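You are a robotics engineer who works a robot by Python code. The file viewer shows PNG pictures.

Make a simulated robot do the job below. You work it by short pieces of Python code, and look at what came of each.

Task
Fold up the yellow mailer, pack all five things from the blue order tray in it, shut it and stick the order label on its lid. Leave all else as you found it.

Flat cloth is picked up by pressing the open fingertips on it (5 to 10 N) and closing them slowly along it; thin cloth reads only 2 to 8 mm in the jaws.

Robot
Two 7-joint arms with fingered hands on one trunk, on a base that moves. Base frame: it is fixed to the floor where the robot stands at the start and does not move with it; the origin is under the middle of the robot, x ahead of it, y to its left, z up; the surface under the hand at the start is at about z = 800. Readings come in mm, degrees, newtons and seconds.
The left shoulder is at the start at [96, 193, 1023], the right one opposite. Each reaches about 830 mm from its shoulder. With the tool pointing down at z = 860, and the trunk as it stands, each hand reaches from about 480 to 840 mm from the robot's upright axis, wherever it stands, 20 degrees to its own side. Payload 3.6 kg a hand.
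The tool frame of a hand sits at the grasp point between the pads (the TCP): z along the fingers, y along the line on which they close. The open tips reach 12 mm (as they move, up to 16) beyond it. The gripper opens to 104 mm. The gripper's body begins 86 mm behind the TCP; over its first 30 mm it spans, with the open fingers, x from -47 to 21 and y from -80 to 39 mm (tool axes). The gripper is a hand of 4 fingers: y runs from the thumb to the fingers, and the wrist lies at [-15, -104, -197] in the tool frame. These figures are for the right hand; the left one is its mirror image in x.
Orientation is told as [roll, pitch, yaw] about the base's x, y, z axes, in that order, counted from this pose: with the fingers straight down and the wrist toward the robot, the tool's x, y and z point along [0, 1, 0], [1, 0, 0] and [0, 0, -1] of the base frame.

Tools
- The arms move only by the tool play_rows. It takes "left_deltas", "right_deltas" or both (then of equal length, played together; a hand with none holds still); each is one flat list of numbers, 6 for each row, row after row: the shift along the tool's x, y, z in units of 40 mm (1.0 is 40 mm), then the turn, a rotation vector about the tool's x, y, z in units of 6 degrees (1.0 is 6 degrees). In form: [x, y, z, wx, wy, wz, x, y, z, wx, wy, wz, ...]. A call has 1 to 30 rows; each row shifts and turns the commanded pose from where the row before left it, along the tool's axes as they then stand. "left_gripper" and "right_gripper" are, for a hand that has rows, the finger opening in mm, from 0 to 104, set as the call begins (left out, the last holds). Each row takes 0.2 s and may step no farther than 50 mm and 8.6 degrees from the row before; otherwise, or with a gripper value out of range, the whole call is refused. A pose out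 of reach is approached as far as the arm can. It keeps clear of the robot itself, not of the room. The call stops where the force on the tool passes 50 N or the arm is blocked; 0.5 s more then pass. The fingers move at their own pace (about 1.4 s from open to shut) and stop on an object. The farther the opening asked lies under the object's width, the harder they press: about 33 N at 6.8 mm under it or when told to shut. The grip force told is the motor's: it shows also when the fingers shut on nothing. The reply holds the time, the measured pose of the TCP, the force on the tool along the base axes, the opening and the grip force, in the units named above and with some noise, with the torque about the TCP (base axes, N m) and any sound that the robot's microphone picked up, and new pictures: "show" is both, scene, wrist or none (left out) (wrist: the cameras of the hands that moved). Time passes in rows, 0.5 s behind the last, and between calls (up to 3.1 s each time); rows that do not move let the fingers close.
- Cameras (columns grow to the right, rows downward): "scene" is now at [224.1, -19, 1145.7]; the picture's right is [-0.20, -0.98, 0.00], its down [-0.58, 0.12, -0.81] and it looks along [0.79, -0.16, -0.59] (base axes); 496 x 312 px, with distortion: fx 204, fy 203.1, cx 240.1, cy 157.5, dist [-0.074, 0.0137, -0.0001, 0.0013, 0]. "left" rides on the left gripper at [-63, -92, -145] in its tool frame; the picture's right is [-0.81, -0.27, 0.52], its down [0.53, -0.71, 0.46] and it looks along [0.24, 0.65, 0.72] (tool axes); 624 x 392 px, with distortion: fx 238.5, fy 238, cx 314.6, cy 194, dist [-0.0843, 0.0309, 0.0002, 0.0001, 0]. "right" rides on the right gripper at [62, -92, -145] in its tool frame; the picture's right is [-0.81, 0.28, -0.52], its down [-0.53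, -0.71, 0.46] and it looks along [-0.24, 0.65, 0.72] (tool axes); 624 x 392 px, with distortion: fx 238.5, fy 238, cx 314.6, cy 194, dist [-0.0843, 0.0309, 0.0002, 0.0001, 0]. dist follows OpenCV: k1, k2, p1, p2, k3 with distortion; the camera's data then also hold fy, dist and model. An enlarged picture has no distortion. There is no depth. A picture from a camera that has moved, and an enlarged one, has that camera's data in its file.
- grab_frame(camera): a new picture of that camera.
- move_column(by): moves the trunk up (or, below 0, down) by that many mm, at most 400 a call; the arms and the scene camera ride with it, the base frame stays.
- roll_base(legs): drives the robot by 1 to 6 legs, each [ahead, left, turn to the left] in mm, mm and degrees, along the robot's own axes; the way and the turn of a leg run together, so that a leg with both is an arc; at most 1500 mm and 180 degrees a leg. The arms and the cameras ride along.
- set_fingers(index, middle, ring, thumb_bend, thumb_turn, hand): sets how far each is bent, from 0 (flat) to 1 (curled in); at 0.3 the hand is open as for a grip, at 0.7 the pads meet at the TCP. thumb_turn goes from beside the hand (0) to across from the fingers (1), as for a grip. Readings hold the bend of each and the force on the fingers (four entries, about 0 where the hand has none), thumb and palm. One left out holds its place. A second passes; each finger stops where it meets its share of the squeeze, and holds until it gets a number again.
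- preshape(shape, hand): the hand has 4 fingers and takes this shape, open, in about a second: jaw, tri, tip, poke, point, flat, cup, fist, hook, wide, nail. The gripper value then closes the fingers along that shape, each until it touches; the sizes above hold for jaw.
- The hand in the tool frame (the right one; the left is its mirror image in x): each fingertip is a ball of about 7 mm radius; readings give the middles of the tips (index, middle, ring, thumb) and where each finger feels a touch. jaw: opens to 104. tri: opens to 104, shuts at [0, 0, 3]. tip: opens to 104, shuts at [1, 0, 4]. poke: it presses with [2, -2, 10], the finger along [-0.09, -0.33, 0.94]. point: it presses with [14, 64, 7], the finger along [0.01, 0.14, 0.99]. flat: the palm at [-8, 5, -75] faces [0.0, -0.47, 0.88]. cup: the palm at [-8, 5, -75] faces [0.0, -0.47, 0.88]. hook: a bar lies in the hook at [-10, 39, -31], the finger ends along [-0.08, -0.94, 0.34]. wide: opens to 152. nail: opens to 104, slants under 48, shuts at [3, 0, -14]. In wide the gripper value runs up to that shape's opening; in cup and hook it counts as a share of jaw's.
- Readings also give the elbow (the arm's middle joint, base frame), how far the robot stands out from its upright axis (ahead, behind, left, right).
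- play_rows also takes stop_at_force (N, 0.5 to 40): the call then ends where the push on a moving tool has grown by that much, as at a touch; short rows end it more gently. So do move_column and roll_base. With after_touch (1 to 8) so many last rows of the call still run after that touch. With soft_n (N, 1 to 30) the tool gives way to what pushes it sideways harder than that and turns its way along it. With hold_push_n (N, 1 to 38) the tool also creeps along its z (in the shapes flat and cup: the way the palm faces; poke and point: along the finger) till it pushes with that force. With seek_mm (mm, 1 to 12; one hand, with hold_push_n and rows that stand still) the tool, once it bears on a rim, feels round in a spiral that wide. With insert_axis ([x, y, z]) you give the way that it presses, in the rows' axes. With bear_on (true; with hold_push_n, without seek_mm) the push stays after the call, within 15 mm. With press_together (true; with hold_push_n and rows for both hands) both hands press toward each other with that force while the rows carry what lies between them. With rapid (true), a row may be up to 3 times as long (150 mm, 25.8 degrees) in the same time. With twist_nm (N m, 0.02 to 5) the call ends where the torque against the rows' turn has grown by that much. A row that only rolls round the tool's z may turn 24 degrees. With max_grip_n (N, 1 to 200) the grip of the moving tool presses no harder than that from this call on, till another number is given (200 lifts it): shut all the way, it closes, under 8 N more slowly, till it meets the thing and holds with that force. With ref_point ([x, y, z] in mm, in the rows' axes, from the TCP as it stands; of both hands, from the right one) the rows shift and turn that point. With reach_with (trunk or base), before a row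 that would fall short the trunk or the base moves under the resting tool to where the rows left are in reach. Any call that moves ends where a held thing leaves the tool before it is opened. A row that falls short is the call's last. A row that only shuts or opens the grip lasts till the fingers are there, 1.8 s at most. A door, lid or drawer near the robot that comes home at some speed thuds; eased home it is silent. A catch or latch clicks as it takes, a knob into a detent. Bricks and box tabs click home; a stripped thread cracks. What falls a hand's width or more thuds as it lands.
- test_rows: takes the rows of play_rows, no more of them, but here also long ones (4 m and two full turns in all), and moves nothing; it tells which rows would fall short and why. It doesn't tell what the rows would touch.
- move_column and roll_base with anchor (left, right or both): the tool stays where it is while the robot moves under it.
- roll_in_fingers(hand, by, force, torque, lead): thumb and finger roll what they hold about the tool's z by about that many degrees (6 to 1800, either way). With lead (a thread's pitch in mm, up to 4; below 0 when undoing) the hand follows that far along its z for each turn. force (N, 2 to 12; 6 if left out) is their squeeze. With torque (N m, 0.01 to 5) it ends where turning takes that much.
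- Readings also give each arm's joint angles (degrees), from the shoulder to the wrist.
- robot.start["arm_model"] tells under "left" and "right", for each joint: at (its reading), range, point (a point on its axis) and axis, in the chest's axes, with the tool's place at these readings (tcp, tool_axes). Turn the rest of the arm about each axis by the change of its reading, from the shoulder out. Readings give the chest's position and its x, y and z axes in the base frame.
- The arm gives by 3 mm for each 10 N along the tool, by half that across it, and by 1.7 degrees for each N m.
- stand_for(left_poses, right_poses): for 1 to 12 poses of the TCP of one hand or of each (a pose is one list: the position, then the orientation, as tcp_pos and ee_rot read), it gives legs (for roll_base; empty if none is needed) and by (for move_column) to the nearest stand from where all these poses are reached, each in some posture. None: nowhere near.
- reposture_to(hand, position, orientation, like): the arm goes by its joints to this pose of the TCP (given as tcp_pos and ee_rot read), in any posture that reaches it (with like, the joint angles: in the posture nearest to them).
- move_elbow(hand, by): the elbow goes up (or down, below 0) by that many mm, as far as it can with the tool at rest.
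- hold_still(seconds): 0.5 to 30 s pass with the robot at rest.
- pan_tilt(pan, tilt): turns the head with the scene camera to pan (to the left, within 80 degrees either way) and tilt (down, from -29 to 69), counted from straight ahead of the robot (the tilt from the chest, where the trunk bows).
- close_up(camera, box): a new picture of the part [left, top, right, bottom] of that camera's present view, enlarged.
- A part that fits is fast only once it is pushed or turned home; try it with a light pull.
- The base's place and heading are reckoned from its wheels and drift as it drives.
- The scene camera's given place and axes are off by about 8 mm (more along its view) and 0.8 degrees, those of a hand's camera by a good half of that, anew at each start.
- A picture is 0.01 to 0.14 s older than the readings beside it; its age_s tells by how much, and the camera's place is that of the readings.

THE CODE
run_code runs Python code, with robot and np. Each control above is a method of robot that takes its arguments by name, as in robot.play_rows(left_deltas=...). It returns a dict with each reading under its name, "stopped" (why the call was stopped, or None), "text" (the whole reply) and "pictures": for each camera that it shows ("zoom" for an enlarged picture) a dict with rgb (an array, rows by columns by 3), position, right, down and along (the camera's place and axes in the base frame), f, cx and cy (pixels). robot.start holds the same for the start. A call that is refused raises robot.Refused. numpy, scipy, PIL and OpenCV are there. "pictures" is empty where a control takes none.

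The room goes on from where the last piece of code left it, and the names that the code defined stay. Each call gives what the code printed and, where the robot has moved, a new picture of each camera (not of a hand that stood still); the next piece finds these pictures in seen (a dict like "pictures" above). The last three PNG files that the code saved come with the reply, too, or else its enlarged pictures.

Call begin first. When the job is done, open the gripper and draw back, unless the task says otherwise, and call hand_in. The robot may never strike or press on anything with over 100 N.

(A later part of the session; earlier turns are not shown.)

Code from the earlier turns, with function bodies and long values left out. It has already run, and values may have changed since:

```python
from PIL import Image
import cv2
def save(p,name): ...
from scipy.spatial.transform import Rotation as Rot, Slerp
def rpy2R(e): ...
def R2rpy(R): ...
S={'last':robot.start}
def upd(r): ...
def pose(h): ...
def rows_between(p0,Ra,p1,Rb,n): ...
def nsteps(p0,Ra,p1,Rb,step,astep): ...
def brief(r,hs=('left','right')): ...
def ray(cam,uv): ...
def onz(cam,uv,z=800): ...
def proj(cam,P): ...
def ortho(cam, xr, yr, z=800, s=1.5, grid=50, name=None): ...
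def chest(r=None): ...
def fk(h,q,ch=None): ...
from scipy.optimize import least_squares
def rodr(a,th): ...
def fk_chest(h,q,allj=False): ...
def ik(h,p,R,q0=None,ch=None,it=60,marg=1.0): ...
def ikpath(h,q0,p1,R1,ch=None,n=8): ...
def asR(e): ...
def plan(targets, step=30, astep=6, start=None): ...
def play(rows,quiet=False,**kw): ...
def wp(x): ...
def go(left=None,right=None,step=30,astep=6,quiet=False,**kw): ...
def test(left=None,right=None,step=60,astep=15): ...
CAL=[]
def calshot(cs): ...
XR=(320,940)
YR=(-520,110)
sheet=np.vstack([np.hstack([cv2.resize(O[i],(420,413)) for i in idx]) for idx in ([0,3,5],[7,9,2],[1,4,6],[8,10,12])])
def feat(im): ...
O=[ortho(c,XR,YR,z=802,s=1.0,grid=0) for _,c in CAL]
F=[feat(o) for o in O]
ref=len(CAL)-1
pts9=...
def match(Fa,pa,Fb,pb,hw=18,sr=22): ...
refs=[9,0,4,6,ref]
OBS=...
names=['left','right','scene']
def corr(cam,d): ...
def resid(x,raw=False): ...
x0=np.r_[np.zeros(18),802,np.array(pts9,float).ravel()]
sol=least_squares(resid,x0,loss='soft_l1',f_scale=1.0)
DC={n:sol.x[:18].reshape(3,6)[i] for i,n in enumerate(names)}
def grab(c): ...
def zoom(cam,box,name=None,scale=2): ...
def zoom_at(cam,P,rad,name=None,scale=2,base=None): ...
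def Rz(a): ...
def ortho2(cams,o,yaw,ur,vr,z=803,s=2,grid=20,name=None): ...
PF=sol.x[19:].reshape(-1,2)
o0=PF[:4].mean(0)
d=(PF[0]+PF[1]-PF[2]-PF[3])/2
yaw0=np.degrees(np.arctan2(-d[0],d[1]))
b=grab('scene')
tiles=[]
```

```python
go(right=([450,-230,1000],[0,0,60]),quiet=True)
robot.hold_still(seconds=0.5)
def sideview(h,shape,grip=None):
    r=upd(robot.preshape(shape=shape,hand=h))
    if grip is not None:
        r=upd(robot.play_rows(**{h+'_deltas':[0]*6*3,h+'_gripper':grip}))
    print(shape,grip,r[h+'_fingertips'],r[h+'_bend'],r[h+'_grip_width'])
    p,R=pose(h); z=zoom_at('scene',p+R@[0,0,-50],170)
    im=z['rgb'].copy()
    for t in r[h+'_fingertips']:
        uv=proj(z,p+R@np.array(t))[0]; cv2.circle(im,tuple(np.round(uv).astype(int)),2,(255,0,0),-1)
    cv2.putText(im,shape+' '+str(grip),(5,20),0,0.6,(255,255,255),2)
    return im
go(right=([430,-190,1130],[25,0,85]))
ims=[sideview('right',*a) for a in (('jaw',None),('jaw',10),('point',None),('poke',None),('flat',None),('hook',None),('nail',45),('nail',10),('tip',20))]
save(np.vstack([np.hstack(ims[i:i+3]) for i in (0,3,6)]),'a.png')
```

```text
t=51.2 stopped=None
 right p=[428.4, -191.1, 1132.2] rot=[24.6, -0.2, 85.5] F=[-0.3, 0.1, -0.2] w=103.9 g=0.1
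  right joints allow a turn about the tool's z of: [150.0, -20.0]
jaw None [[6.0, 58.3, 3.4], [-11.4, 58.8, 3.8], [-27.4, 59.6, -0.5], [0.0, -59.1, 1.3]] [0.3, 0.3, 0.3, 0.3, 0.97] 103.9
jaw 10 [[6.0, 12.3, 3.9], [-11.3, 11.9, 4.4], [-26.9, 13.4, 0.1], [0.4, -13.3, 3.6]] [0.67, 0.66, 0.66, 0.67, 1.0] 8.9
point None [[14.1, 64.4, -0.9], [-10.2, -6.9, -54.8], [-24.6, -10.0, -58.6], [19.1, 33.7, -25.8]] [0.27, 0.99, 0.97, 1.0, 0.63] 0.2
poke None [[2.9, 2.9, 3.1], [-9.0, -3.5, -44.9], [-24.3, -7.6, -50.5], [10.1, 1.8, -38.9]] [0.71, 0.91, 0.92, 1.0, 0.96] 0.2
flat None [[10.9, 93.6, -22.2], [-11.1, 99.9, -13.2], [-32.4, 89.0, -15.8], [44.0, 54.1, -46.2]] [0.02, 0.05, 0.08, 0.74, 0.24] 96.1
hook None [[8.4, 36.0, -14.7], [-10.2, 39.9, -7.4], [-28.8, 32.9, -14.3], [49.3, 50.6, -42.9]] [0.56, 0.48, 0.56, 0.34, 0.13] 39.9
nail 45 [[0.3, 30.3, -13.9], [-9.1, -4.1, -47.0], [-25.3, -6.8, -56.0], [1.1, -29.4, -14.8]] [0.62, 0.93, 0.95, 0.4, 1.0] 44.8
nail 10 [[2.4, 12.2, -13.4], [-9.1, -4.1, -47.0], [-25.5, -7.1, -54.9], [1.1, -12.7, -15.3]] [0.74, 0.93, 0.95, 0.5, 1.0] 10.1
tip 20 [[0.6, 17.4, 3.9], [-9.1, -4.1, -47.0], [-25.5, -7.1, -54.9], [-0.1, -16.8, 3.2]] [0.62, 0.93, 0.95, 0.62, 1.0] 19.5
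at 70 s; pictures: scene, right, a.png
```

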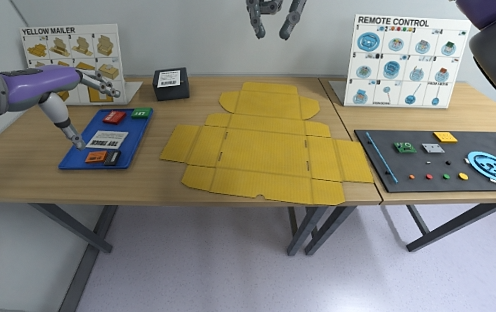

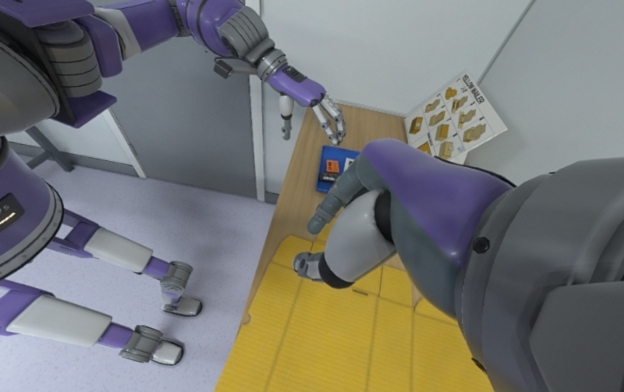

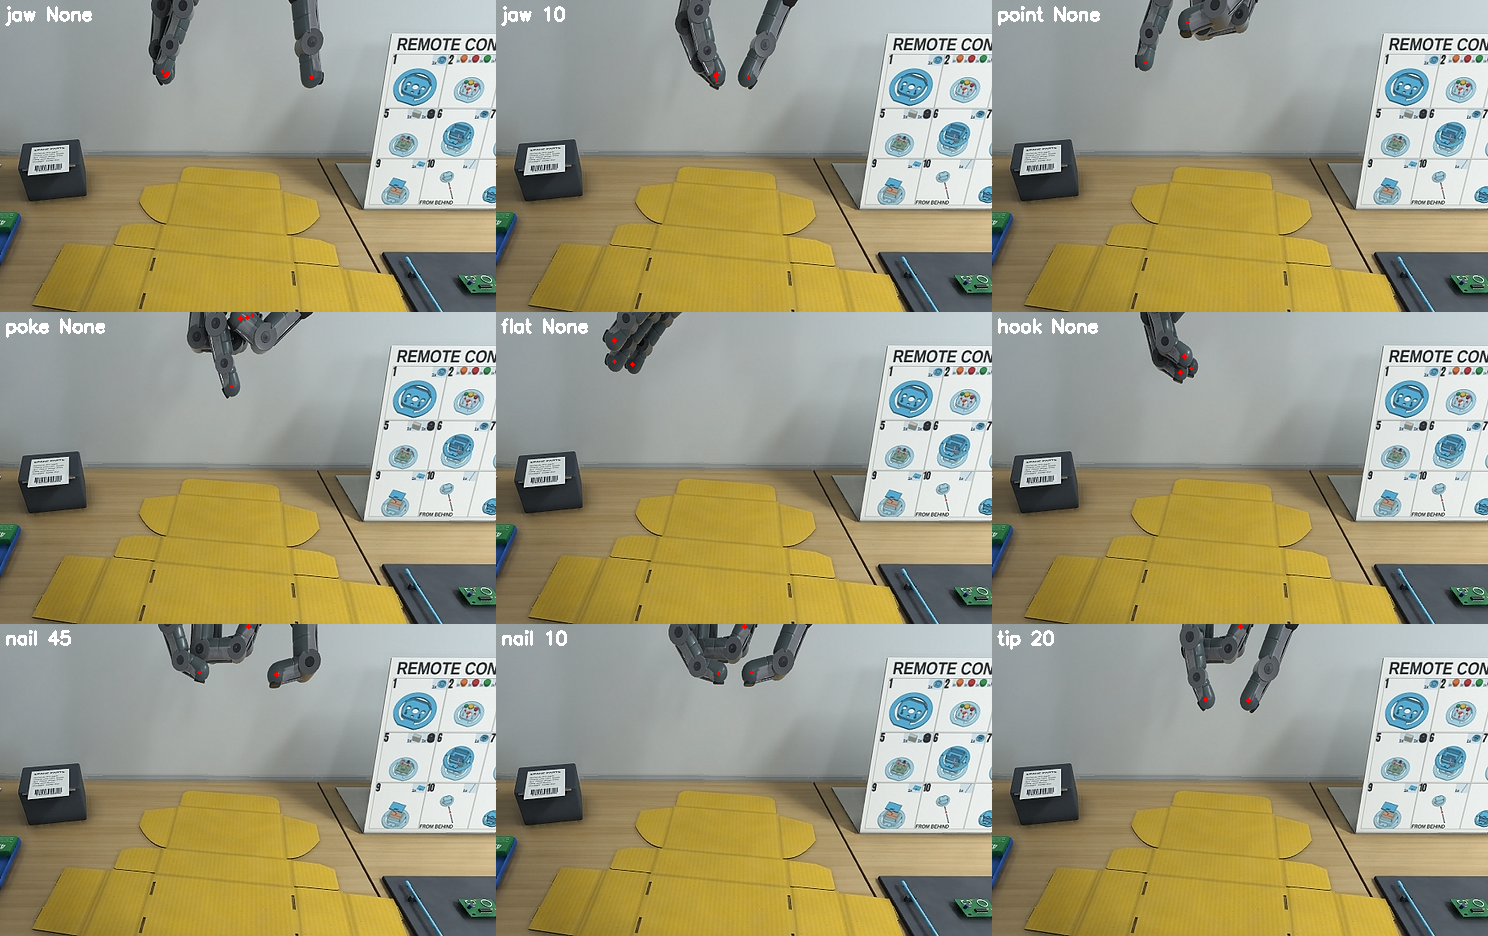

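```python
upd(robot.pan_tilt(pan=0,tilt=15))
def planeview(cam,o,ex,ey,xr,yr,s=3,grid=20):
    # picture right = ex, picture down = ey
    xs=np.arange(xr[0],xr[1],1/s); ys=np.arange(yr[0],yr[1],1/s); X,Y=np.meshgrid(xs,ys)
    P=np.array(o)+X.reshape(-1,1)*ex+Y.reshape(-1,1)*ey
    uv=proj(cam,P).reshape(X.shape+(2,)).astype(np.float32); im=cv2.remap(cam['rgb'],uv[...,0],uv[...,1],cv2.INTER_CUBIC)
    ov=im.copy()
    gx=range(int(np.ceil(xr[0]/grid))*grid,int(xr[1])+1,grid); gy=range(int(np.ceil(yr[0]/grid))*grid,int(yr[1])+1,grid)
    for x in gx: u=int(round((x-xr[0])*s)); cv2.line(ov,(u,0),(u,im.shape[0]),(0,200,255),1)
    for y in gy: v=int(round((y-yr[0])*s)); cv2.line(ov,(0,v),(im.shape[1],v),(0,200,255),1)
    im=cv2.addWeighted(im,0.7,ov,0.3,0)
    for x in gx: cv2.putText(im,str(x),(int((x-xr[0])*s)+2,11),0,0.35,(255,0,0),1)
    for y in gy: cv2.putText(im,str(y),(2,int((y-yr[0])*s)-2),0,0.35,(255,0,0),1)
    return im
def sideview(h,shape,grip=None):
    r=upd(robot.preshape(shape=shape,hand=h))
    if grip is not None:
        r=upd(robot.play_rows(**{h+'_deltas':[0]*6*3,h+'_gripper':grip}))
    p,R=pose(h); z=zoom_at('scene',p+R@[0,0,-60],160)
    im=planeview(z,p+R@[5,0,0],R[:,1],R[:,2],(-110,120),(-160,25),s=2.2)
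    cv2.putText(im,shape+' '+str(grip),(300,40),0,0.6,(255,255,255),2)
    return im
go(right=([440,-170,1100],[20,0,90]),quiet=True)
ims=[sideview('right',*a) for a in (('jaw',None),('jaw',10),('point',None),('poke',None),('flat',None),('hook',None),('nail',45),('nail',10),('tip',20))]
save(np.vstack([np.hstack(ims[i:i+3]) for i in (0,3,6)]),'a.png')
r=upd(robot.preshape(shape='nail',hand='right'));r=upd(robot.play_rows(right_deltas=[0]*18,right_gripper=30))
p,R=pose('right'); z=zoom_at('scene',p+R@[0,0,-20],60); save(planeview(z,p,R[:,1],R[:,2],(-60,60),(-55,15),s=8,grid=10),'b.png')
r=upd(robot.preshape(shape='point',hand='right'))
p,R=pose('right'); z=zoom_at('scene',p+R@[14,60,-20],60); save(planeview(z,p+R@[14,0,0],R[:,1],R[:,2],(0,120),(-55,15),s=8,grid=10),'c.png')
```

```text
at 96 s; pictures: scene, right, a.png, b.png, c.png
```

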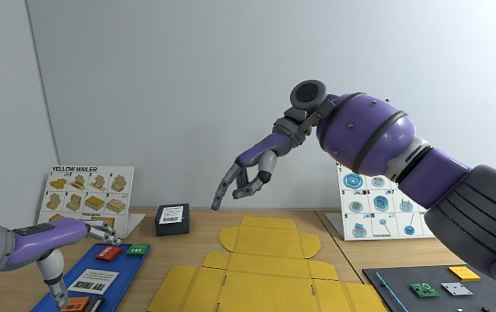

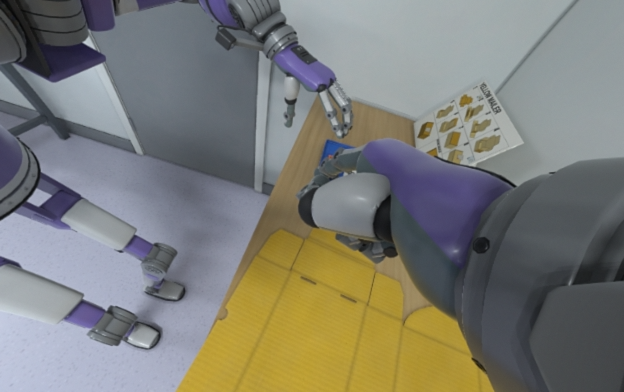

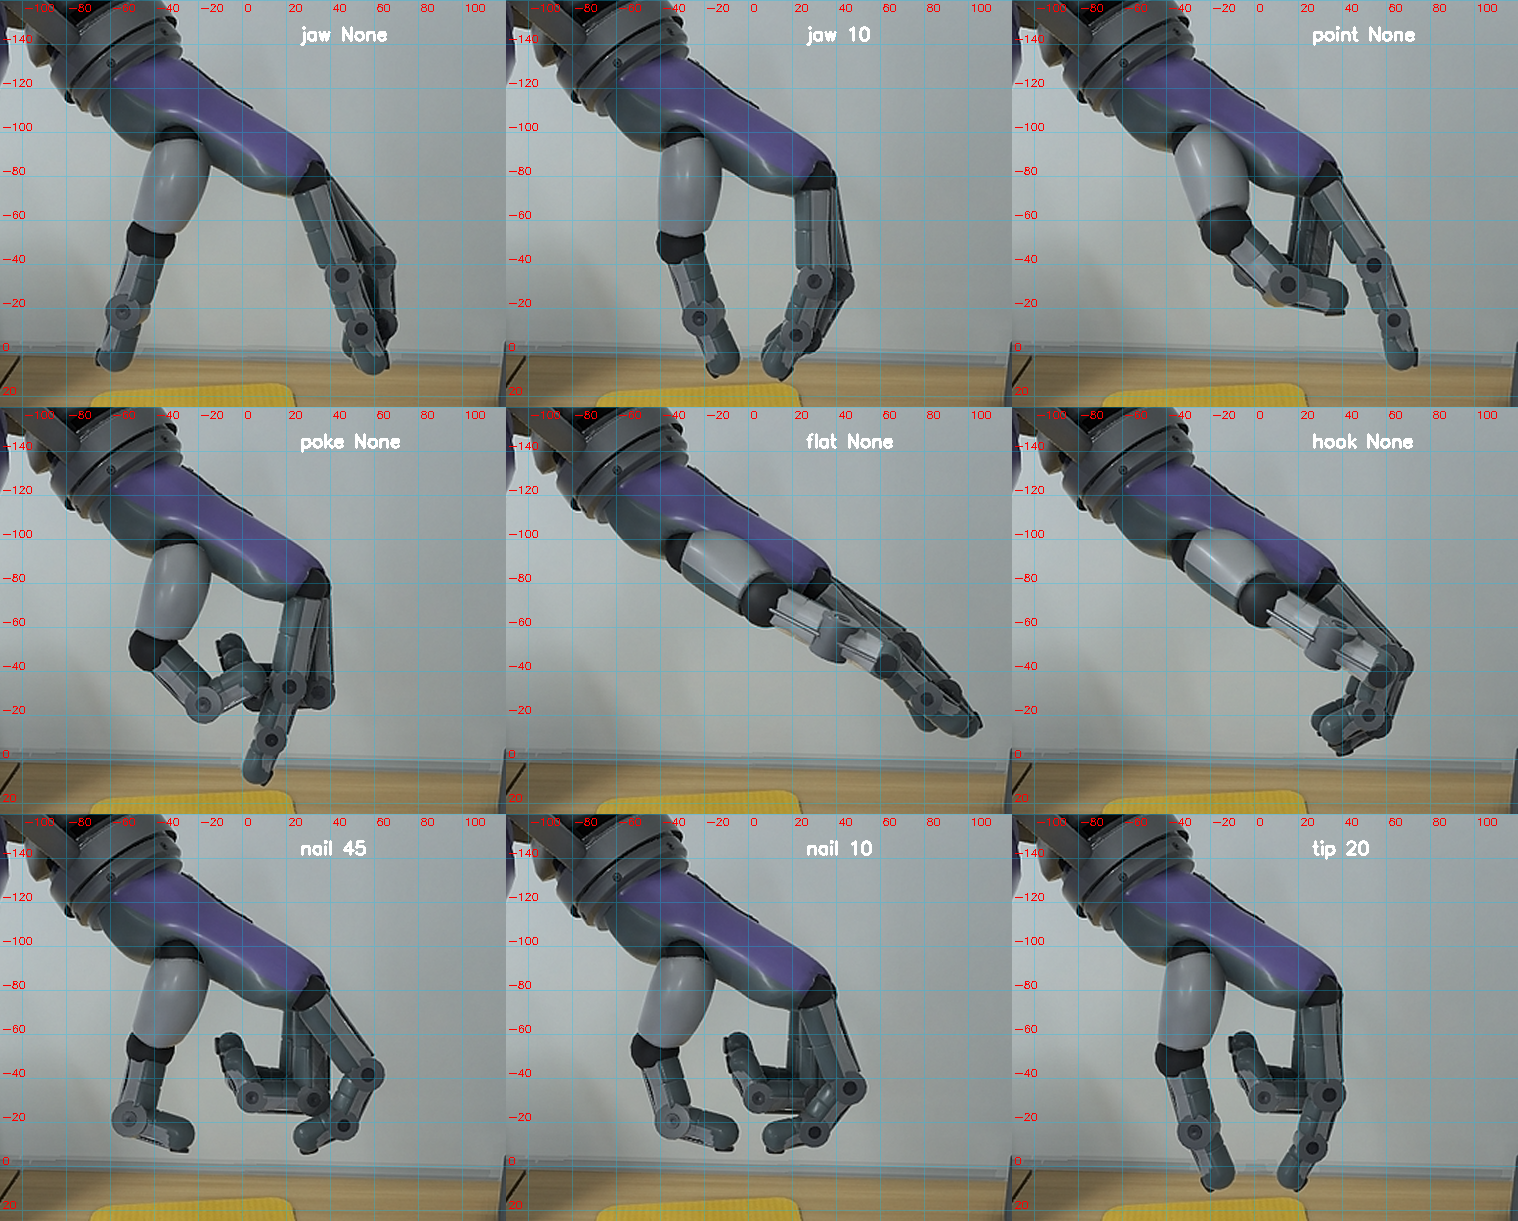

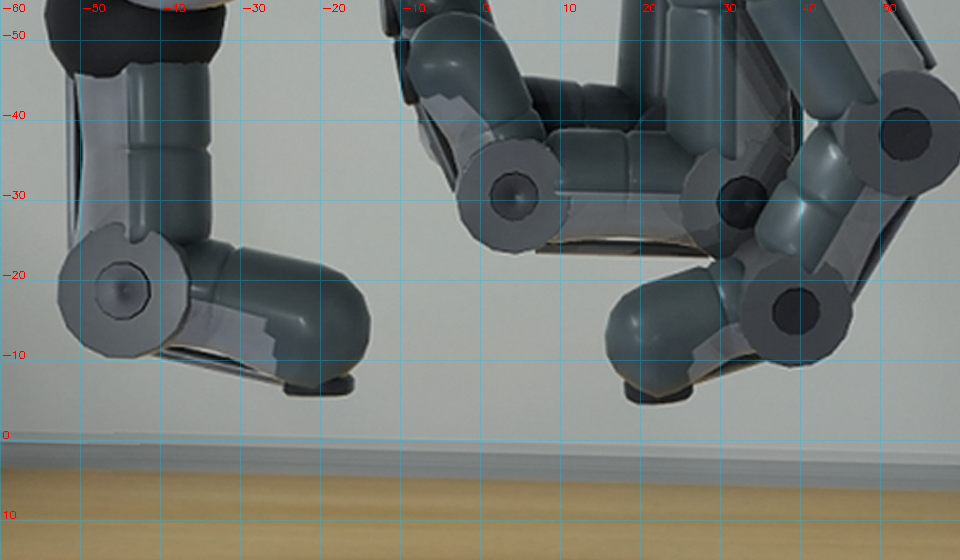

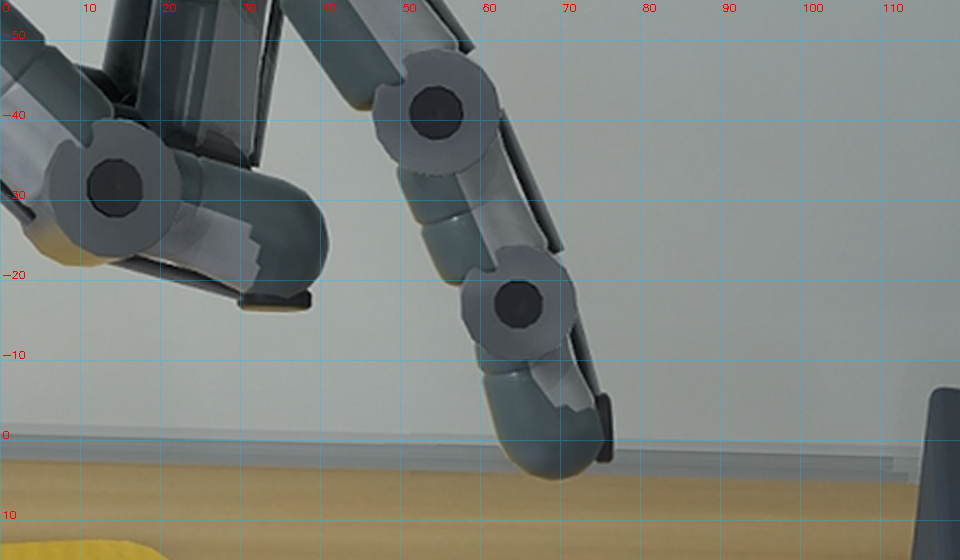

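```python
upd(robot.pan_tilt(pan=0,tilt=48))
upd(robot.preshape(shape='poke',hand='right'))
go(right=([500,-300,950],[0,0,15]),quiet=True)
def tips(h,r=None):
    r=r or S['last']; p=np.array(r[h+'_tcp_pos']); R=rpy2R(r[h+'_ee_rot']); return p+np.array(r[h+'_fingertips'])@R.T
def touch(h,d,dist,f=3,step=2,quiet=False,**kw):
    p,R=pose(h); d=np.array(d,float); d/=np.linalg.norm(d)
    return go(**{h:(p+d*dist,R)},step=step,stop_at_force=f,quiet=quiet,**kw)
def rel(h,d,quiet=True,**kw):
    p,R=pose(h); return go(**{h:(p+np.array(d,float),R)},quiet=quiet,**kw)
for xy in ([500,-260],[690,-420]):
    go(right=([*xy,850],[0,0,15]),quiet=True); go(right=([*xy,822],[0,0,15]),quiet=True)
    r=touch('right',[0,0,-1],16,f=2,step=1); r=upd(robot.hold_still(seconds=0.5)); print(r['right_force'],tips('right')[0], r['right_finger forces'])
    rel('right',[0,0,40])
print(r['text'])
s_=grab('scene'); ortho(s_,(280,420),(-600,450),z=800,s=1.3,name='a.png');
```

```text
t=107.1 stopped=stopped in row 13 (right hand): the force on the tool changed by as much as was asked; the commanded pose now lies on the row's line, as far along as the tool got
 right p=[501.7, -259.3, 813.9] rot=[-0.1, 0.0, 15.2] F=[-0.5, -0.6, 3.0] w=0.0 g=0.0
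  right joints allow a turn about the tool's z of: [140.0, -120.0] | stopped in row 13 (right hand): the force on the tool changed by as much as was asked; the commanded pose now lies on the row's line, as far along as the tool got
[0.0, 0.3, 1.0] [ 501.2 -257.8  811.1] [1.2, 0.0, 0.0, 0.0, 0.0, 0.0]
t=115.7 stopped=None
 right p=[679.6, -415.5, 828.5] rot=[-0.2, 0.0, 14.9] F=[-0.7, 0.5, -1.0] w=0.0 g=0.0
  right joints allow a turn about the tool's z of: [0.0, 0.0]
[-0.7, -0.3, 0.2] [ 679.6 -413.9  825. ] [0.0, 0.1, 0.0, 0.0, 0.1, 0.0]
clock: 116.2
left_tcp_pos: [380.9, 120.7, 1000.2]
left_ee_rot: [-0.1, -19.6, -15.0]
left_force: [-0.4, 0.3, -0.1]
left_mean force: [-0.11, -0.17, 0.13]
left_torque: [0.04, -0.04, -0.02]
left_grip_width: 103.7
left_grasp_force: 0.0
left_shape: jaw
left_bend: [0.3, 0.3, 0.3, 0.3, 0.97]
left_finger forces: [0.0, 0.0, 0.0, 0.0, 0.1, 0.1]
left_fingertips: [[-5.9, 58.0, 3.4], [10.5, 58.7, 3.4], [27.6, 60.0, 0.2], [0.0, -58.8, 2.8]]
left_joint angles: [104.4, 90.3, -66.6, 132.8, 64.7, -44.5, 36.4]
left_elbow: [-15.2, 337.6, 1126.1]
right_tcp_pos: [679.6, -415.7, 828.5]
right_ee_rot: [-0.2, 0.0, 14.9]
right_force: [-0.7, -0.3, 0.2]
right_mean force: [-0.1, 0.33, -0.54]
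right_torque: [0.03, 0.01, -0.02]
right_grip_width: 0.0
right_grasp_force: 0.1
right_shape: poke
right_bend: [0.71, 0.93, 0.95, 1.0, 1.0]
right_finger forces: [0.0, 0.1, 0.0, 0.0, 0.1, 0.0]
right_fingertips: [[1.7, 0.5, 3.5], [-9.6, -4.3, -46.5], [-24.3, -7.3, -55.1], [5.6, -3.2, -40.8]]
right_joint angles: [111.1, 18.0, -79.8, 12.1, 95.6, -47.1, -24.5]
right_elbow: [298.5, -413.0, 1070.0]
trunk travel left (down, up): [-355.0, 181.0]
robot x, y, heading: [-93.0, -170.3, 3.3]
stands out: [805.0, 272.0, 571.0, 389.0]
chest position: [-31.9, -168.8, 1131.7]
chest axes: [[0.8523, 0.0456, -0.5211], [-0.0534, 0.9986, 0.0], [0.5204, 0.0278, 0.8535]]
head pan, tilt: [0.1, 48.0]
at 117 s; pictures: scene, right, a.png
```

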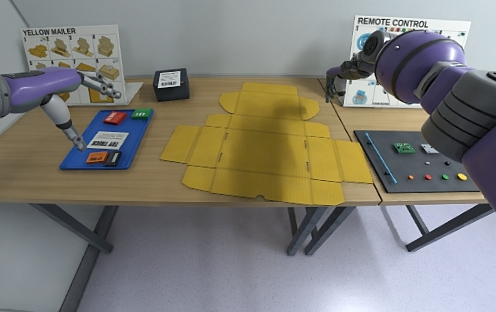

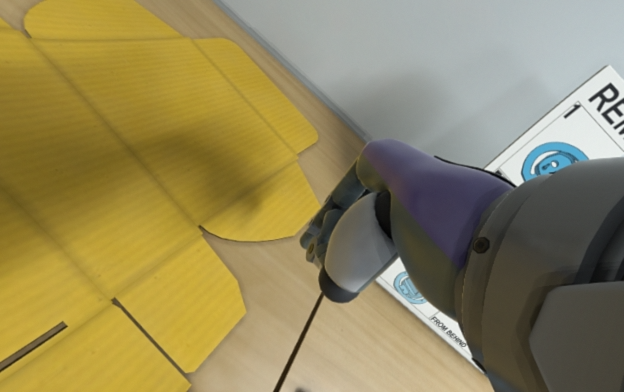

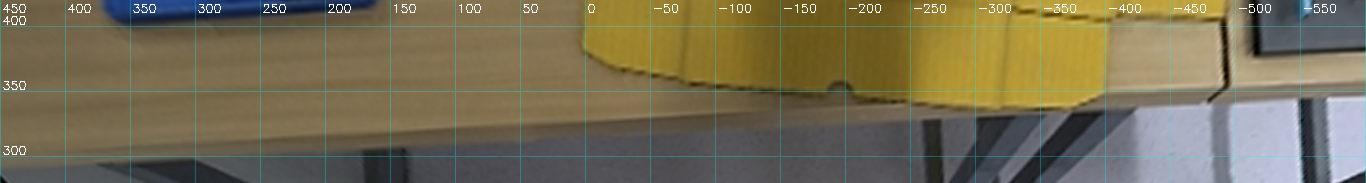

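```python
go(right=[([500,-400,900],[0,0,15]),([378,-440,860],[0,0,15]),([378,-440,820],[0,0,15])],quiet=True)
r=touch('right',[0,0,-1],16,f=2,step=1,quiet=True); r=upd(robot.hold_still(seconds=0.5)); print(r['right_mean force'],tips('right')[0], r['right_finger forces'])
rel('right',[0,0,50])
upd(robot.preshape(shape='jaw',hand='right'))
go(right=[([503,-211,870],[0,0,20]),([503,-211,824],[0,0,20])],quiet=True)
r=touch('right',[0,0,-1],16,f=4,step=1); r=upd(robot.hold_still(seconds=0.5)); print(r['right_mean force'],tips('right'), r['right_finger forces'])
```

```text
[0.2, -0.37, 0.93] [ 378.1 -438.7  808.4] [0.6, 0.0, 0.0, 0.0, 0.0, 0.1]
t=132.4 stopped=stopped in row 15 (right hand): the force on the tool changed by as much as was asked; the commanded pose now lies on the row's line, as far along as the tool got
 right p=[501.8, -211.1, 814.3] rot=[-0.1, -0.3, 20.1] F=[0.3, 0.3, -0.1] w=101.5 g=0.2
  right joints allow a turn about the tool's z of: [130.0, -110.0] | stopped in row 15 (right hand): the force on the tool changed by as much as was asked; the commanded pose now lies on the row's line, as far along as the tool got
[0.16, -0.12, 0.64] [[ 554.7 -185.   811.9]
 [ 560.6 -201.8  810.4]
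 [ 566.8 -216.3  814.6]
 [ 445.6 -232.5  812.4]] [0.0, 0.7, 0.0, 0.0, 0.0, 0.0]
at 133 s; pictures: scene, right
```

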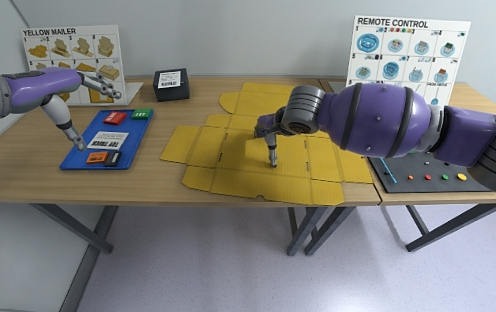

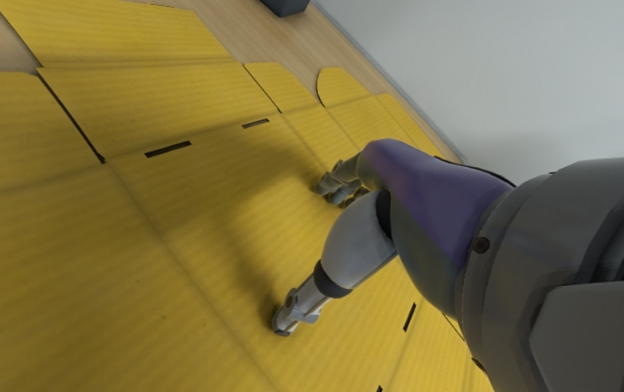

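```python
p,R=pose('right'); R=Rot.from_rotvec(R[:,0]*np.radians(-1.0)).as_matrix()@R
go(right=(p,R),quiet=True); print(tips('right'))
r=upd(robot.play_rows(right_deltas=[0]*6*5,hold_push_n=7)); brief(r,['right']); print(r['right_finger forces'],tips('right'))
p,R=pose('right')
r=go(right=(p+[-5,20,0],R),step=4,hold_push_n=7); print(r['right_finger forces'])
```

```text
[[ 554.9 -184.6  812.8]
 [ 560.8 -201.4  811.3]
 [ 566.9 -215.9  815.4]
 [ 445.7 -231.9  811.4]]
t=134.7 stopped=None
 right p=[503.8, -209.9, 812.3] rot=[0.0, -1.7, 20.2] F=[-1.7, -1.7, 7.3] w=101.6 g=0.0
  right joints allow a turn about the tool's z of: [130.0, -110.0]
[0.1, 5.7, 0.1, 0.0, 1.8, 0.1] [[ 556.7 -183.7  811.3]
 [ 562.7 -200.5  809.8]
 [ 568.8 -215.   814. ]
 [ 447.7 -231.4  808.9]]
t=136.4 stopped=None
 right p=[500.5, -193.6, 812.1] rot=[-0.4, -1.4, 19.9] F=[0.5, -3.0, 7.3] w=93.1 g=0.0
  right joints allow a turn about the tool's z of: [130.0, -110.0]
[0.0, 4.1, 0.0, 0.0, 3.2, 0.1]
at 137 s; pictures: scene, right
```

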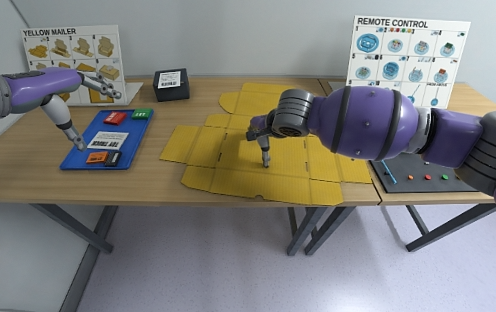

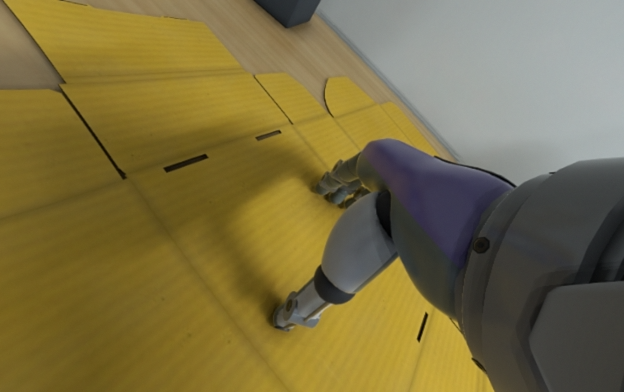

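```python
rel('right',[0,0,30]); go(right=([420,-450,980],[0,0,15]),quiet=True)
TH=2.7
def mir(P): return [(u,-v) for u,v in P]
PAN={'base':(None,None,[(-81.3,-125.3),(-81.3,125.3),(81.3,125.3),(81.3,-125.3)]),
 'front':('base',('u',-81.3),[(-81.3,-123),(-81.3,123),(-160,123),(-160,11),(-152,7),(-149,0),(-152,-7),(-160,-11),(-160,-123)]),
 'back':('base',('u',81.3),[(81.3,-122.5),(81.3,122.5),(159.5,122.5),(159.5,-122.5)]),
 'lid':('back',('u',159.5),[(159.5,-115),(159.5,115),(318,115),(318,-115)]),
 'tuck':('lid',('u',318),[(318,-110),(318,110),(372,110),(385,105),(390,92),(390,-92),(385,-105),(372,-110)])}
for sd,sg in (('L',1),('R',-1)):
    f=(lambda P:P) if sg>0 else mir
    PAN['dust'+sd]=('lid',('v',115*sg),f([(162,115),(312,115),(287,183.5),(229,183.5),(200,168),(176,149),(165,131)]))
    PAN['earF'+sd]=('front',('v',123*sg),f([(-84.5,123),(-84.5,196),(-88,200),(-141,200),(-154.5,176),(-158,123)]))
    PAN['earB'+sd]=('back',('v',122.5*sg),f([(84.5,122.5),(84.5,196),(88,199.5),(141.5,199.5),(154,176),(157.5,122.5)]))
    PAN['side'+sd]=('base',('v',125.3*sg),f([(-81.3,125.3),(-83,133),(-83,204),(83,204),(83,133),(81.3,125.3)]))
    PAN['strip'+sd]=('side'+sd,('v',204*sg),f([(-79,204),(-79,210.5),(79,210.5),(79,204)]))
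    PAN['inner'+sd]=('strip'+sd,('v',210.5*sg),f([(-79,210.5),(-76,287),(-59,287),(-57,290),(-28,290),(-26,287),(26,287),(28,290),(57,290),(59,287),(76,287),(79,210.5)]))
BOX={'x':503.2,'y':-210.7,'yaw':-5.05,'z':800.}
ANG={k:0. for k in PAN}
def panT(name,ang=None,box=None):
    ang={**ANG,**(ang or {})}; box=box or BOX
    par,hg,_=PAN[name]
    if par is None:
        R=Rz(box['yaw'])@Rot.from_euler('xy',[box.get('roll',0),box.get('pitch',0)],degrees=True).as_matrix()
        return R,np.array([box['x'],box['y'],box['z']+TH/2])
    Rp,tp=panT(par,ang,box); ax,c=hg
    if ax=='u': a=np.array([0,-np.sign(c),0.]); p=np.array([c,0,0.])
    else: a=np.array([np.sign(c),0,0.]); p=np.array([0,c,0.])
    Ri=rodr(a,np.radians(ang[name])); return Rp@Ri,Rp@(p-Ri@p)+tp
def pp(name,u,v,w=0,ang=None,box=None):
    R,t=panT(name,ang,box); return R@np.array([u,v,w],float)+t
def bp(u,v,w): return np.array([BOX['x'],BOX['y'],BOX['z']])+Rz(BOX['yaw'])@np.array([u,v,w],float)
def tob(P): return (np.array(P)-[BOX['x'],BOX['y'],BOX['z']])@Rz(BOX['yaw'])
def bR(e): return Rz(BOX['yaw'])@asR(e)
def outline(name,ang=None,box=None,w=0):
    R,t=panT(name,ang,box); P=np.array(PAN[name][2],float); return np.c_[P,np.full(len(P),w)]@R.T+t
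SLOTS=[[(a*26,b*117),(a*60,b*117),(a*60,b*122),(a*26,b*122)] for a in(1,-1) for b in (1,-1)]
def overlay(cam,name=None,scale=2,ang=None,box=None,only=None,pts=None,alpha=0.6):
    im=cv2.resize(cam['rgb'],None,fx=scale,fy=scale,interpolation=cv2.INTER_CUBIC); ov=im.copy()
    def poly(P,col):
        Q=np.vstack([np.linspace(P[i],P[(i+1)%len(P)],6) for i in range(len(P))])
        dep=(Q-cam['position'])@cam['along']; uv=(proj(cam,Q)+0.5)*scale-0.5
        for i in range(len(Q)-1):
            if min(dep[i],dep[i+1])>15 and np.abs(uv[i:i+2]).max()<4000: cv2.line(ov,tuple((uv[i]*16).astype(int)),tuple((uv[i+1]*16).astype(int)),col,1,cv2.LINE_AA,4)
    for k in (only or PAN): poly(outline(k,ang,box,TH/2 if k=='base' else 0),(255,0,60) if k=='base' else (0,60,255))
    for s in SLOTS: poly(np.array([pp('base',u,v,TH/2,ang,box) for u,v in s]),(255,0,60))
    im=cv2.addWeighted(im,1-alpha,ov,alpha,0)
    if pts is not None:
        for uv in (proj(cam,pts)+0.5)*scale-0.5: cv2.circle(im,tuple(np.round(uv).astype(int)),3,(0,255,0),-1)
    if name: Image.fromarray(im).save(name)
    return im
z=zoom_at('scene',bp(40,0,0),340); overlay(z,'a.png');
```

```text
at 142 s; pictures: scene, right, a.png
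```

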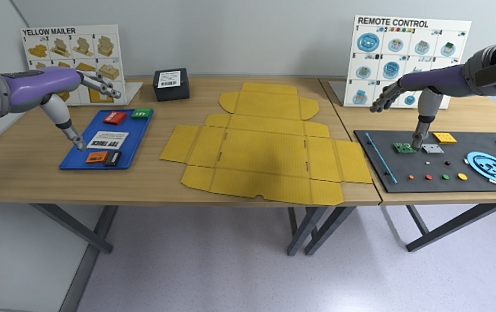

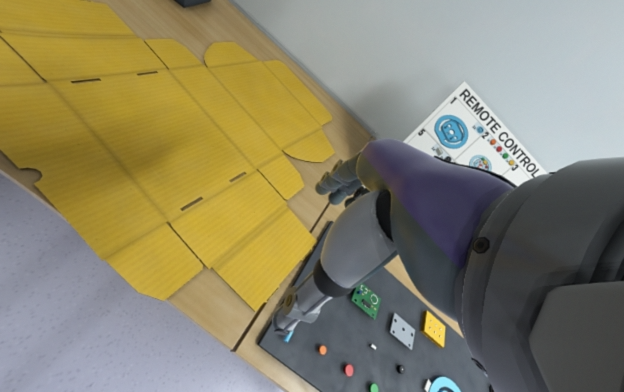

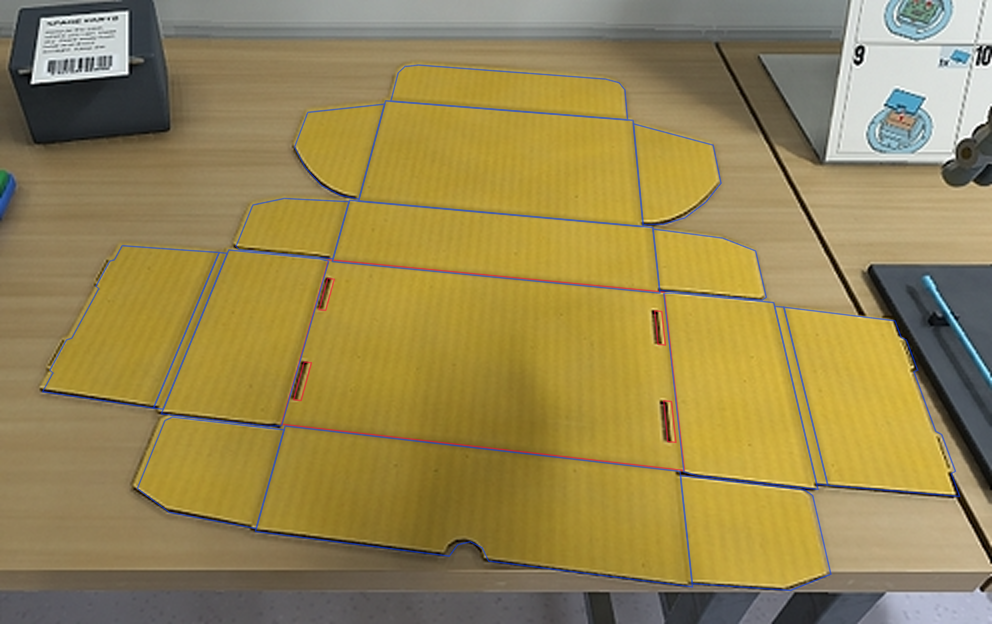

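```python
def chain(pts,rs,n=3):
    out=[]
    for i in range(len(pts)-1):
        for t in np.linspace(0,1,n,endpoint=False): out.append([*(np.array(pts[i])*(1-t)+np.array(pts[i+1])*t),rs[i]*(1-t)+rs[i+1]*t])
    out.append([*pts[-1],rs[-1]]); return out
MI,MM,MR,MT=[8,30,-80],[-11,34,-80],[-30,30,-80],[0,-28,-98]
CURL=[[MM,[-10,33,-30],[-10,5,-30],[-9,-4,-47]],[MR,[-28,28,-36],[-26,2,-38],[-25,-7,-55]]]
FSH={'jaw':[[MI,[7,45,-35],[6,54,-11],[6,58,3]],[MM,[-11,62,-41],[-11,64,-13],[-11,59,4]],[MR,[-29,52,-40],[-28,58,-16],[-27,60,0]],[MT,[0,-42,-50],[0,-54,-18],[0,-59,2]]],
 'shut':[[MI,[7,27,-32],[6,17,-8],[6,7,4]],[MM,[-11,38,-31],[-11,21,-8],[-11,7,4]],[MR,[-29,30,-36],[-28,19,-12],[-27,8,0]],[MT,[0,-29,-48],[0,-18,-16],[0,-8,3]]],
 'point':[[MI,[11,53,-40],[13,62,-15],[14,64,-1]],[MM,[-10,25,-33],[-10,0,-38],[-10,-7,-55]],[MR,[-28,20,-36],[-26,-3,-42],[-25,-10,-59]],[MT,[15,-14,-56],[19,14,-31],[19,34,-26]]],
 'poke':[[MI,[6,20,-33],[4,12,-9],[2,1,3]]]+CURL+[[MT,[3,-43,-50],[6,-19,-25],[7,-1,-40]]],
 'flat':[[MI,[10,63,-48],[11,81,-31],[11,94,-22]],[MM,[-11,70,-48],[-11,88,-26],[-11,100,-13]],[MR,[-31,62,-46],[-32,78,-28],[-32,89,-16]],[MT,[30,6,-70],[42,38,-55],[44,54,-46]]],
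 'nail':[[MI,[3,57,-42],[1,46,-19],[0,30,-14]]]+CURL+[[MT,[0,-42,-53],[1,-52,-22],[1,-29,-15]]],
 'tip':[[MI,[5,31,-33],[2,25,-8],[0.6,17,4]]]+CURL+[[MT,[0,-34,-48],[0,-27,-16],[0,-17,3]]]}
def hand_spheres(h,shape):
    sp=[];lab=[]
    if isinstance(shape,(int,float)): t=shape/104; fs=np.array(FSH['jaw'])*t+np.array(FSH['shut'])*(1-t)
    else: fs=FSH[shape]
    for nm,f in zip(('index','middle','ring','thumb'),fs):
        c=chain(f,[15,13,9,7] if nm=='thumb' else [10,8.5,7.5,7]); sp+=c; lab+=[nm]*(len(c)-3)+[nm+'tip']*3
    for x in (5,-12,-29): c=chain([[x,25,-84],[x,-10,-102],[x,-48,-120]],[14,18,24],3); sp+=c; lab+=['palm']*len(c)
    c=chain([[-15,-56,-132],[-15,-80,-165],[-15,-104,-197]],[36,36,48],2); sp+=c; lab+=['wrist']*len(c)
    c=chain([[66,-100,-154],[25,-100,-165]],[31,18],2); sp+=c; lab+=['cam']*len(c)
    sp=np.array(sp,float)
    if h=='left': sp[:,0]*=-1
    return sp,lab
SH={'left':'jaw','right':'jaw'}
def shape(h,s,grip=None):
    r=upd(robot.preshape(shape=s,hand=h)); SH[h]=s
    if grip is not None:
        r=upd(robot.play_rows(**{h+'_deltas':[0]*6,h+'_gripper':grip}))
        if s=='jaw': SH[h]=float(grip)
    return r
def world_spheres(h,p,R,sh=None,arm=False):
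    sp,lab=hand_spheres(h,sh if sh is not None else SH[h]); W=np.c_[sp[:,:3]@R.T+p,sp[:,3]]
    if arm:
        q,err=ikpath(h,S['last'][h+'_joint angles'],p,R,n=3); _,_,pts,_=fk(h,q)
        w=p+R@np.array([-15 if h=='right' else 15,-104,-197]); d=pts[3]-w; L=np.linalg.norm(d); d/=L
        c=np.array(chain([w+d*70,w+d*120,w+d*190,w+d*L],[52,62,45,62],2)); W=np.vstack([W,c]); lab=lab+['forearm']*len(c)
    return W,lab
def hh_clear(L,Rr,arm=True,shL=None,shR=None):
    A,la=world_spheres('left',np.array(L[0],float),asR(L[1]),shL,arm); B,lb=world_spheres('right',np.array(Rr[0],float),asR(Rr[1]),shR,arm)
    D=np.linalg.norm(A[:,None,:3]-B[None,:,:3],axis=2)-A[:,None,3]-B[None,:,3]; i,j=np.unravel_index(D.argmin(),D.shape)
    return round(float(D.min()),1),la[i],lb[j]
def polydist(Q,P):
    P=np.array(P,float); A=P; B=np.roll(P,-1,0); d=B-A
    t=np.clip(((Q[:,None]-A)*d).sum(2)/(d*d).sum(1),0,1); D=np.linalg.norm(Q[:,None]-(A+t[...,None]*d),axis=2).min(1)
    cr=((A[:,1]>Q[:,None,1])!=(B[:,1]>Q[:,None,1]))&(Q[:,None,0]<(d[:,0]*(Q[:,None,1]-A[:,1])/np.where(d[:,1]==0,1e-9,d[:,1])+A[:,0]))
    return np.where(cr.sum(1)%2==1,0,D)
def box_clear(h,p,R,ang=None,sh=None,thr=12,arm=False,skip=()):
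    W,lab=world_spheres(h,np.array(p,float),asR(R),sh,arm); out=[]
    for k in PAN:
        if k in skip: continue
        Rk,t=panT(k,ang); Q=(W[:,:3]-t)@Rk; d=np.hypot(polydist(Q[:,:2],PAN[k][2]),Q[:,2])-W[:,3]-TH/2
        seen_={}
        for i in np.where(d<thr)[0]: seen_[lab[i]]=min(seen_.get(lab[i],99),d[i])
        out+=[(k,l,round(float(x))) for l,x in seen_.items()]
    d=W[:,2]-W[:,3]-800; on=W[:,0]+W[:,3]>325-0.056*W[:,1]; d=np.where(on,d,99); i=d.argmin()
    if d[i]<thr: out.append(('table',lab[i],round(float(d[i]))))
    return out
def at(h,pt,P,R):
    # tool pose that puts the tool point pt (right-hand figures) at P
    pt=np.array(pt,float)*([-1,1,1] if h=='left' else 1); R=asR(R); return np.array(P,float)-R@pt,R
print(hh_clear(([400,-60,960],[15,-15,10]),([400,-330,960],[-15,-15,-10])))
shape('left','flat');shape('right','flat'); print(S['last']['left_fingertips'],S['last']['right_fingertips'])
MID=[-11,100,-13]
L=at('left',MID,bp(20,105,40),bR([0,-5,-30])); Rr=at('right',MID,bp(20,-105,40),bR([0,-5,30]))
print(hh_clear(L,Rr),box_clear('left',*L,thr=40)); test(left=L,right=Rr);
```

```text
(-41.5, 'cam', 'cam')
[[-10.7, 93.5, -20.1], [9.7, 106.2, -18.7], [32.9, 97.5, -24.1], [-42.1, 56.6, -46.7]] [[10.9, 91.9, -19.8], [-10.8, 103.7, -17.8], [-32.3, 94.3, -21.0], [45.9, 53.1, -45.0]]
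(149.4, 'thumbtip', 'thumbtip') [('base', 'indextip', 39), ('base', 'middletip', 30), ('base', 'ringtip', 32), ('sideL', 'middletip', 35), ('sideL', 'ringtip', 32), ('table', 'middletip', 33)]
every row is in reach
left fingertips at the last pose, as now bent (base frame): [[513.0, -123.0, 846.0], [536.0, -113.0, 846.0], [542.0, -89.0, 850.0], [463.0, -125.0, 870.0]]
right fingertips at the last pose, as now bent (base frame): [[498.0, -299.0, 846.0], [517.0, -314.0, 845.0], [517.0, -338.0, 847.0], [446.0, -285.0, 869.0]]
at 144 s; pictures: scene, right, left
```

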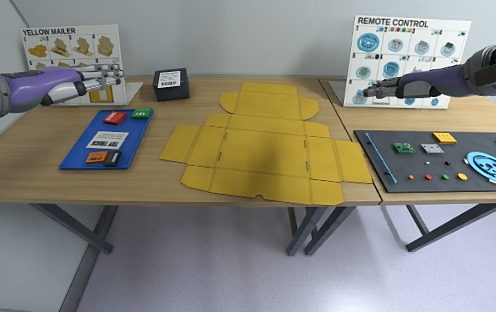

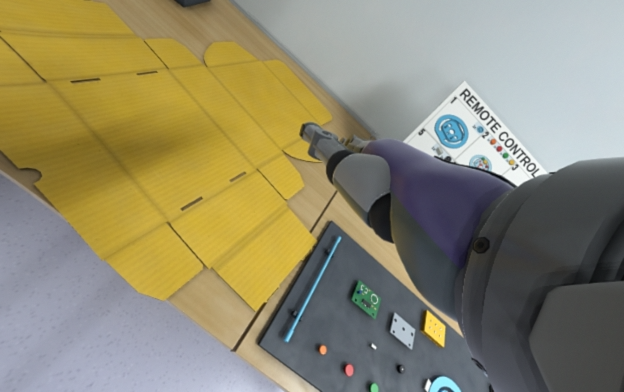

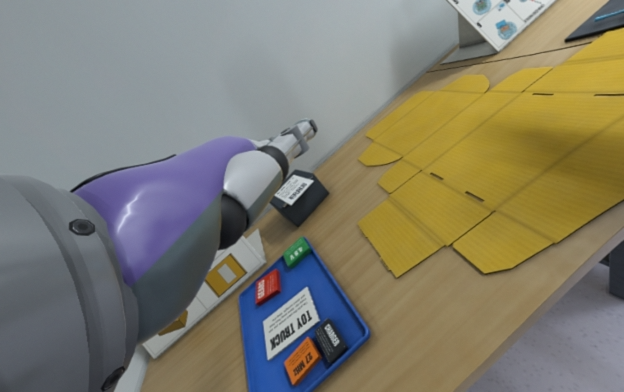

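```python
import inspect
def hand_spheres(h,shape):
    sp=[];lab=[]
    if isinstance(shape,(int,float)): t=shape/104; fs=np.array(FSH['jaw'])*t+np.array(FSH['shut'])*(1-t)
    else: fs=FSH[shape]
    for nm,f in zip(('index','middle','ring','thumb'),fs):
        c=chain(f,[15,13,9,7] if nm=='thumb' else [10,8.5,7.5,7]); sp+=c; lab+=[nm]*(len(c)-3)+[nm+'tip']*3
    for x in (5,-12,-29): c=chain([[x,25,-84],[x,-10,-102],[x,-48,-120]],[14,18,24],3); sp+=c; lab+=['palm']*len(c)
    c=chain([[-15,-56,-132],[-15,-80,-165],[-15,-104,-197]],[36,36,48],2); sp+=c; lab+=['wrist']*len(c)
    c=chain([[62,-98,-152],[25,-100,-165]],[27,18],2); sp+=c; lab+=['cam']*len(c)
    sp=np.array(sp,float)
    if h=='left': sp[:,0]*=-1
    return sp,lab
L=at('left',MID,bp(20,105,70),bR([0,-5,-30])); Rr=at('right',MID,bp(20,-105,70),bR([0,-5,30]))
go(left=L,right=Rr,quiet=True)
go(left=(L[0]-[0,0,56],L[1]),right=(Rr[0]-[0,0,56],Rr[1]),step=15,quiet=True)
for h in ('left','right'):
    touch(h,[0,0,-1],18,f=3,step=1,quiet=True); print(tips(h)[:,2])
r=upd(robot.play_rows(left_deltas=[0]*24,right_deltas=[0]*24,hold_push_n=5)); brief(r); print(r['left_finger forces'],r['right_finger forces'])
def both_rigid(d,a,c,step=4,**kw):
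    T={}
    for h in('left','right'):
        p,R=pose(h); T[h]=(Rz(a)@(p-c)+c+np.array(d,float),Rz(a)@R)
    return go(**T,step=step,**kw)
r=both_rigid([-5,15,0],0,bp(0,0,0),hold_push_n=5); print(r['left_finger forces'],r['right_finger forces'])
z=zoom_at('scene',bp(40,0,0),340); overlay(z,'a.png');
```

```text
[812.2 809.1 811.6 830.9]
[810.2 808.6 811.3 831.3]
t=156.9 stopped=None
 left p=[445.0, -60.5, 777.3] rot=[0.2, -6.3, -35.0] F=[0.3, -0.2, 2.5] w=0.0 g=0.1
 right p=[419.4, -348.9, 776.8] rot=[0.1, -5.6, 25.0] F=[0.6, -0.4, 3.3] w=96.0 g=0.1
  left joints allow a turn about the tool's z of: [180.0, -150.0] | right joints allow a turn about the tool's z of: [130.0, -20.0]
[0.1, 3.0, 0.0, 0.1, 0.1, 0.0] [0.1, 3.1, 0.0, 0.0, 0.1, 0.0]
t=158.2 stopped=None
 left p=[441.0, -46.9, 777.2] rot=[0.3, -6.5, -35.0] F=[-0.1, -2.6, 2.8] w=0.0 g=0.1
 right p=[416.2, -334.4, 776.3] rot=[0.1, -6.3, 24.5] F=[-0.2, -2.2, 5.2] w=96.0 g=0.0
  left joints allow a turn about the tool's z of: [180.0, -150.0] | right joints allow a turn about the tool's z of: [130.0, -20.0]
[0.0, 3.3, 0.0, 0.1, 0.0, 0.0] [0.0, 5.5, 0.0, 0.0, 0.0, 0.0]
at 158 s; pictures: scene, right, left, a.png
```

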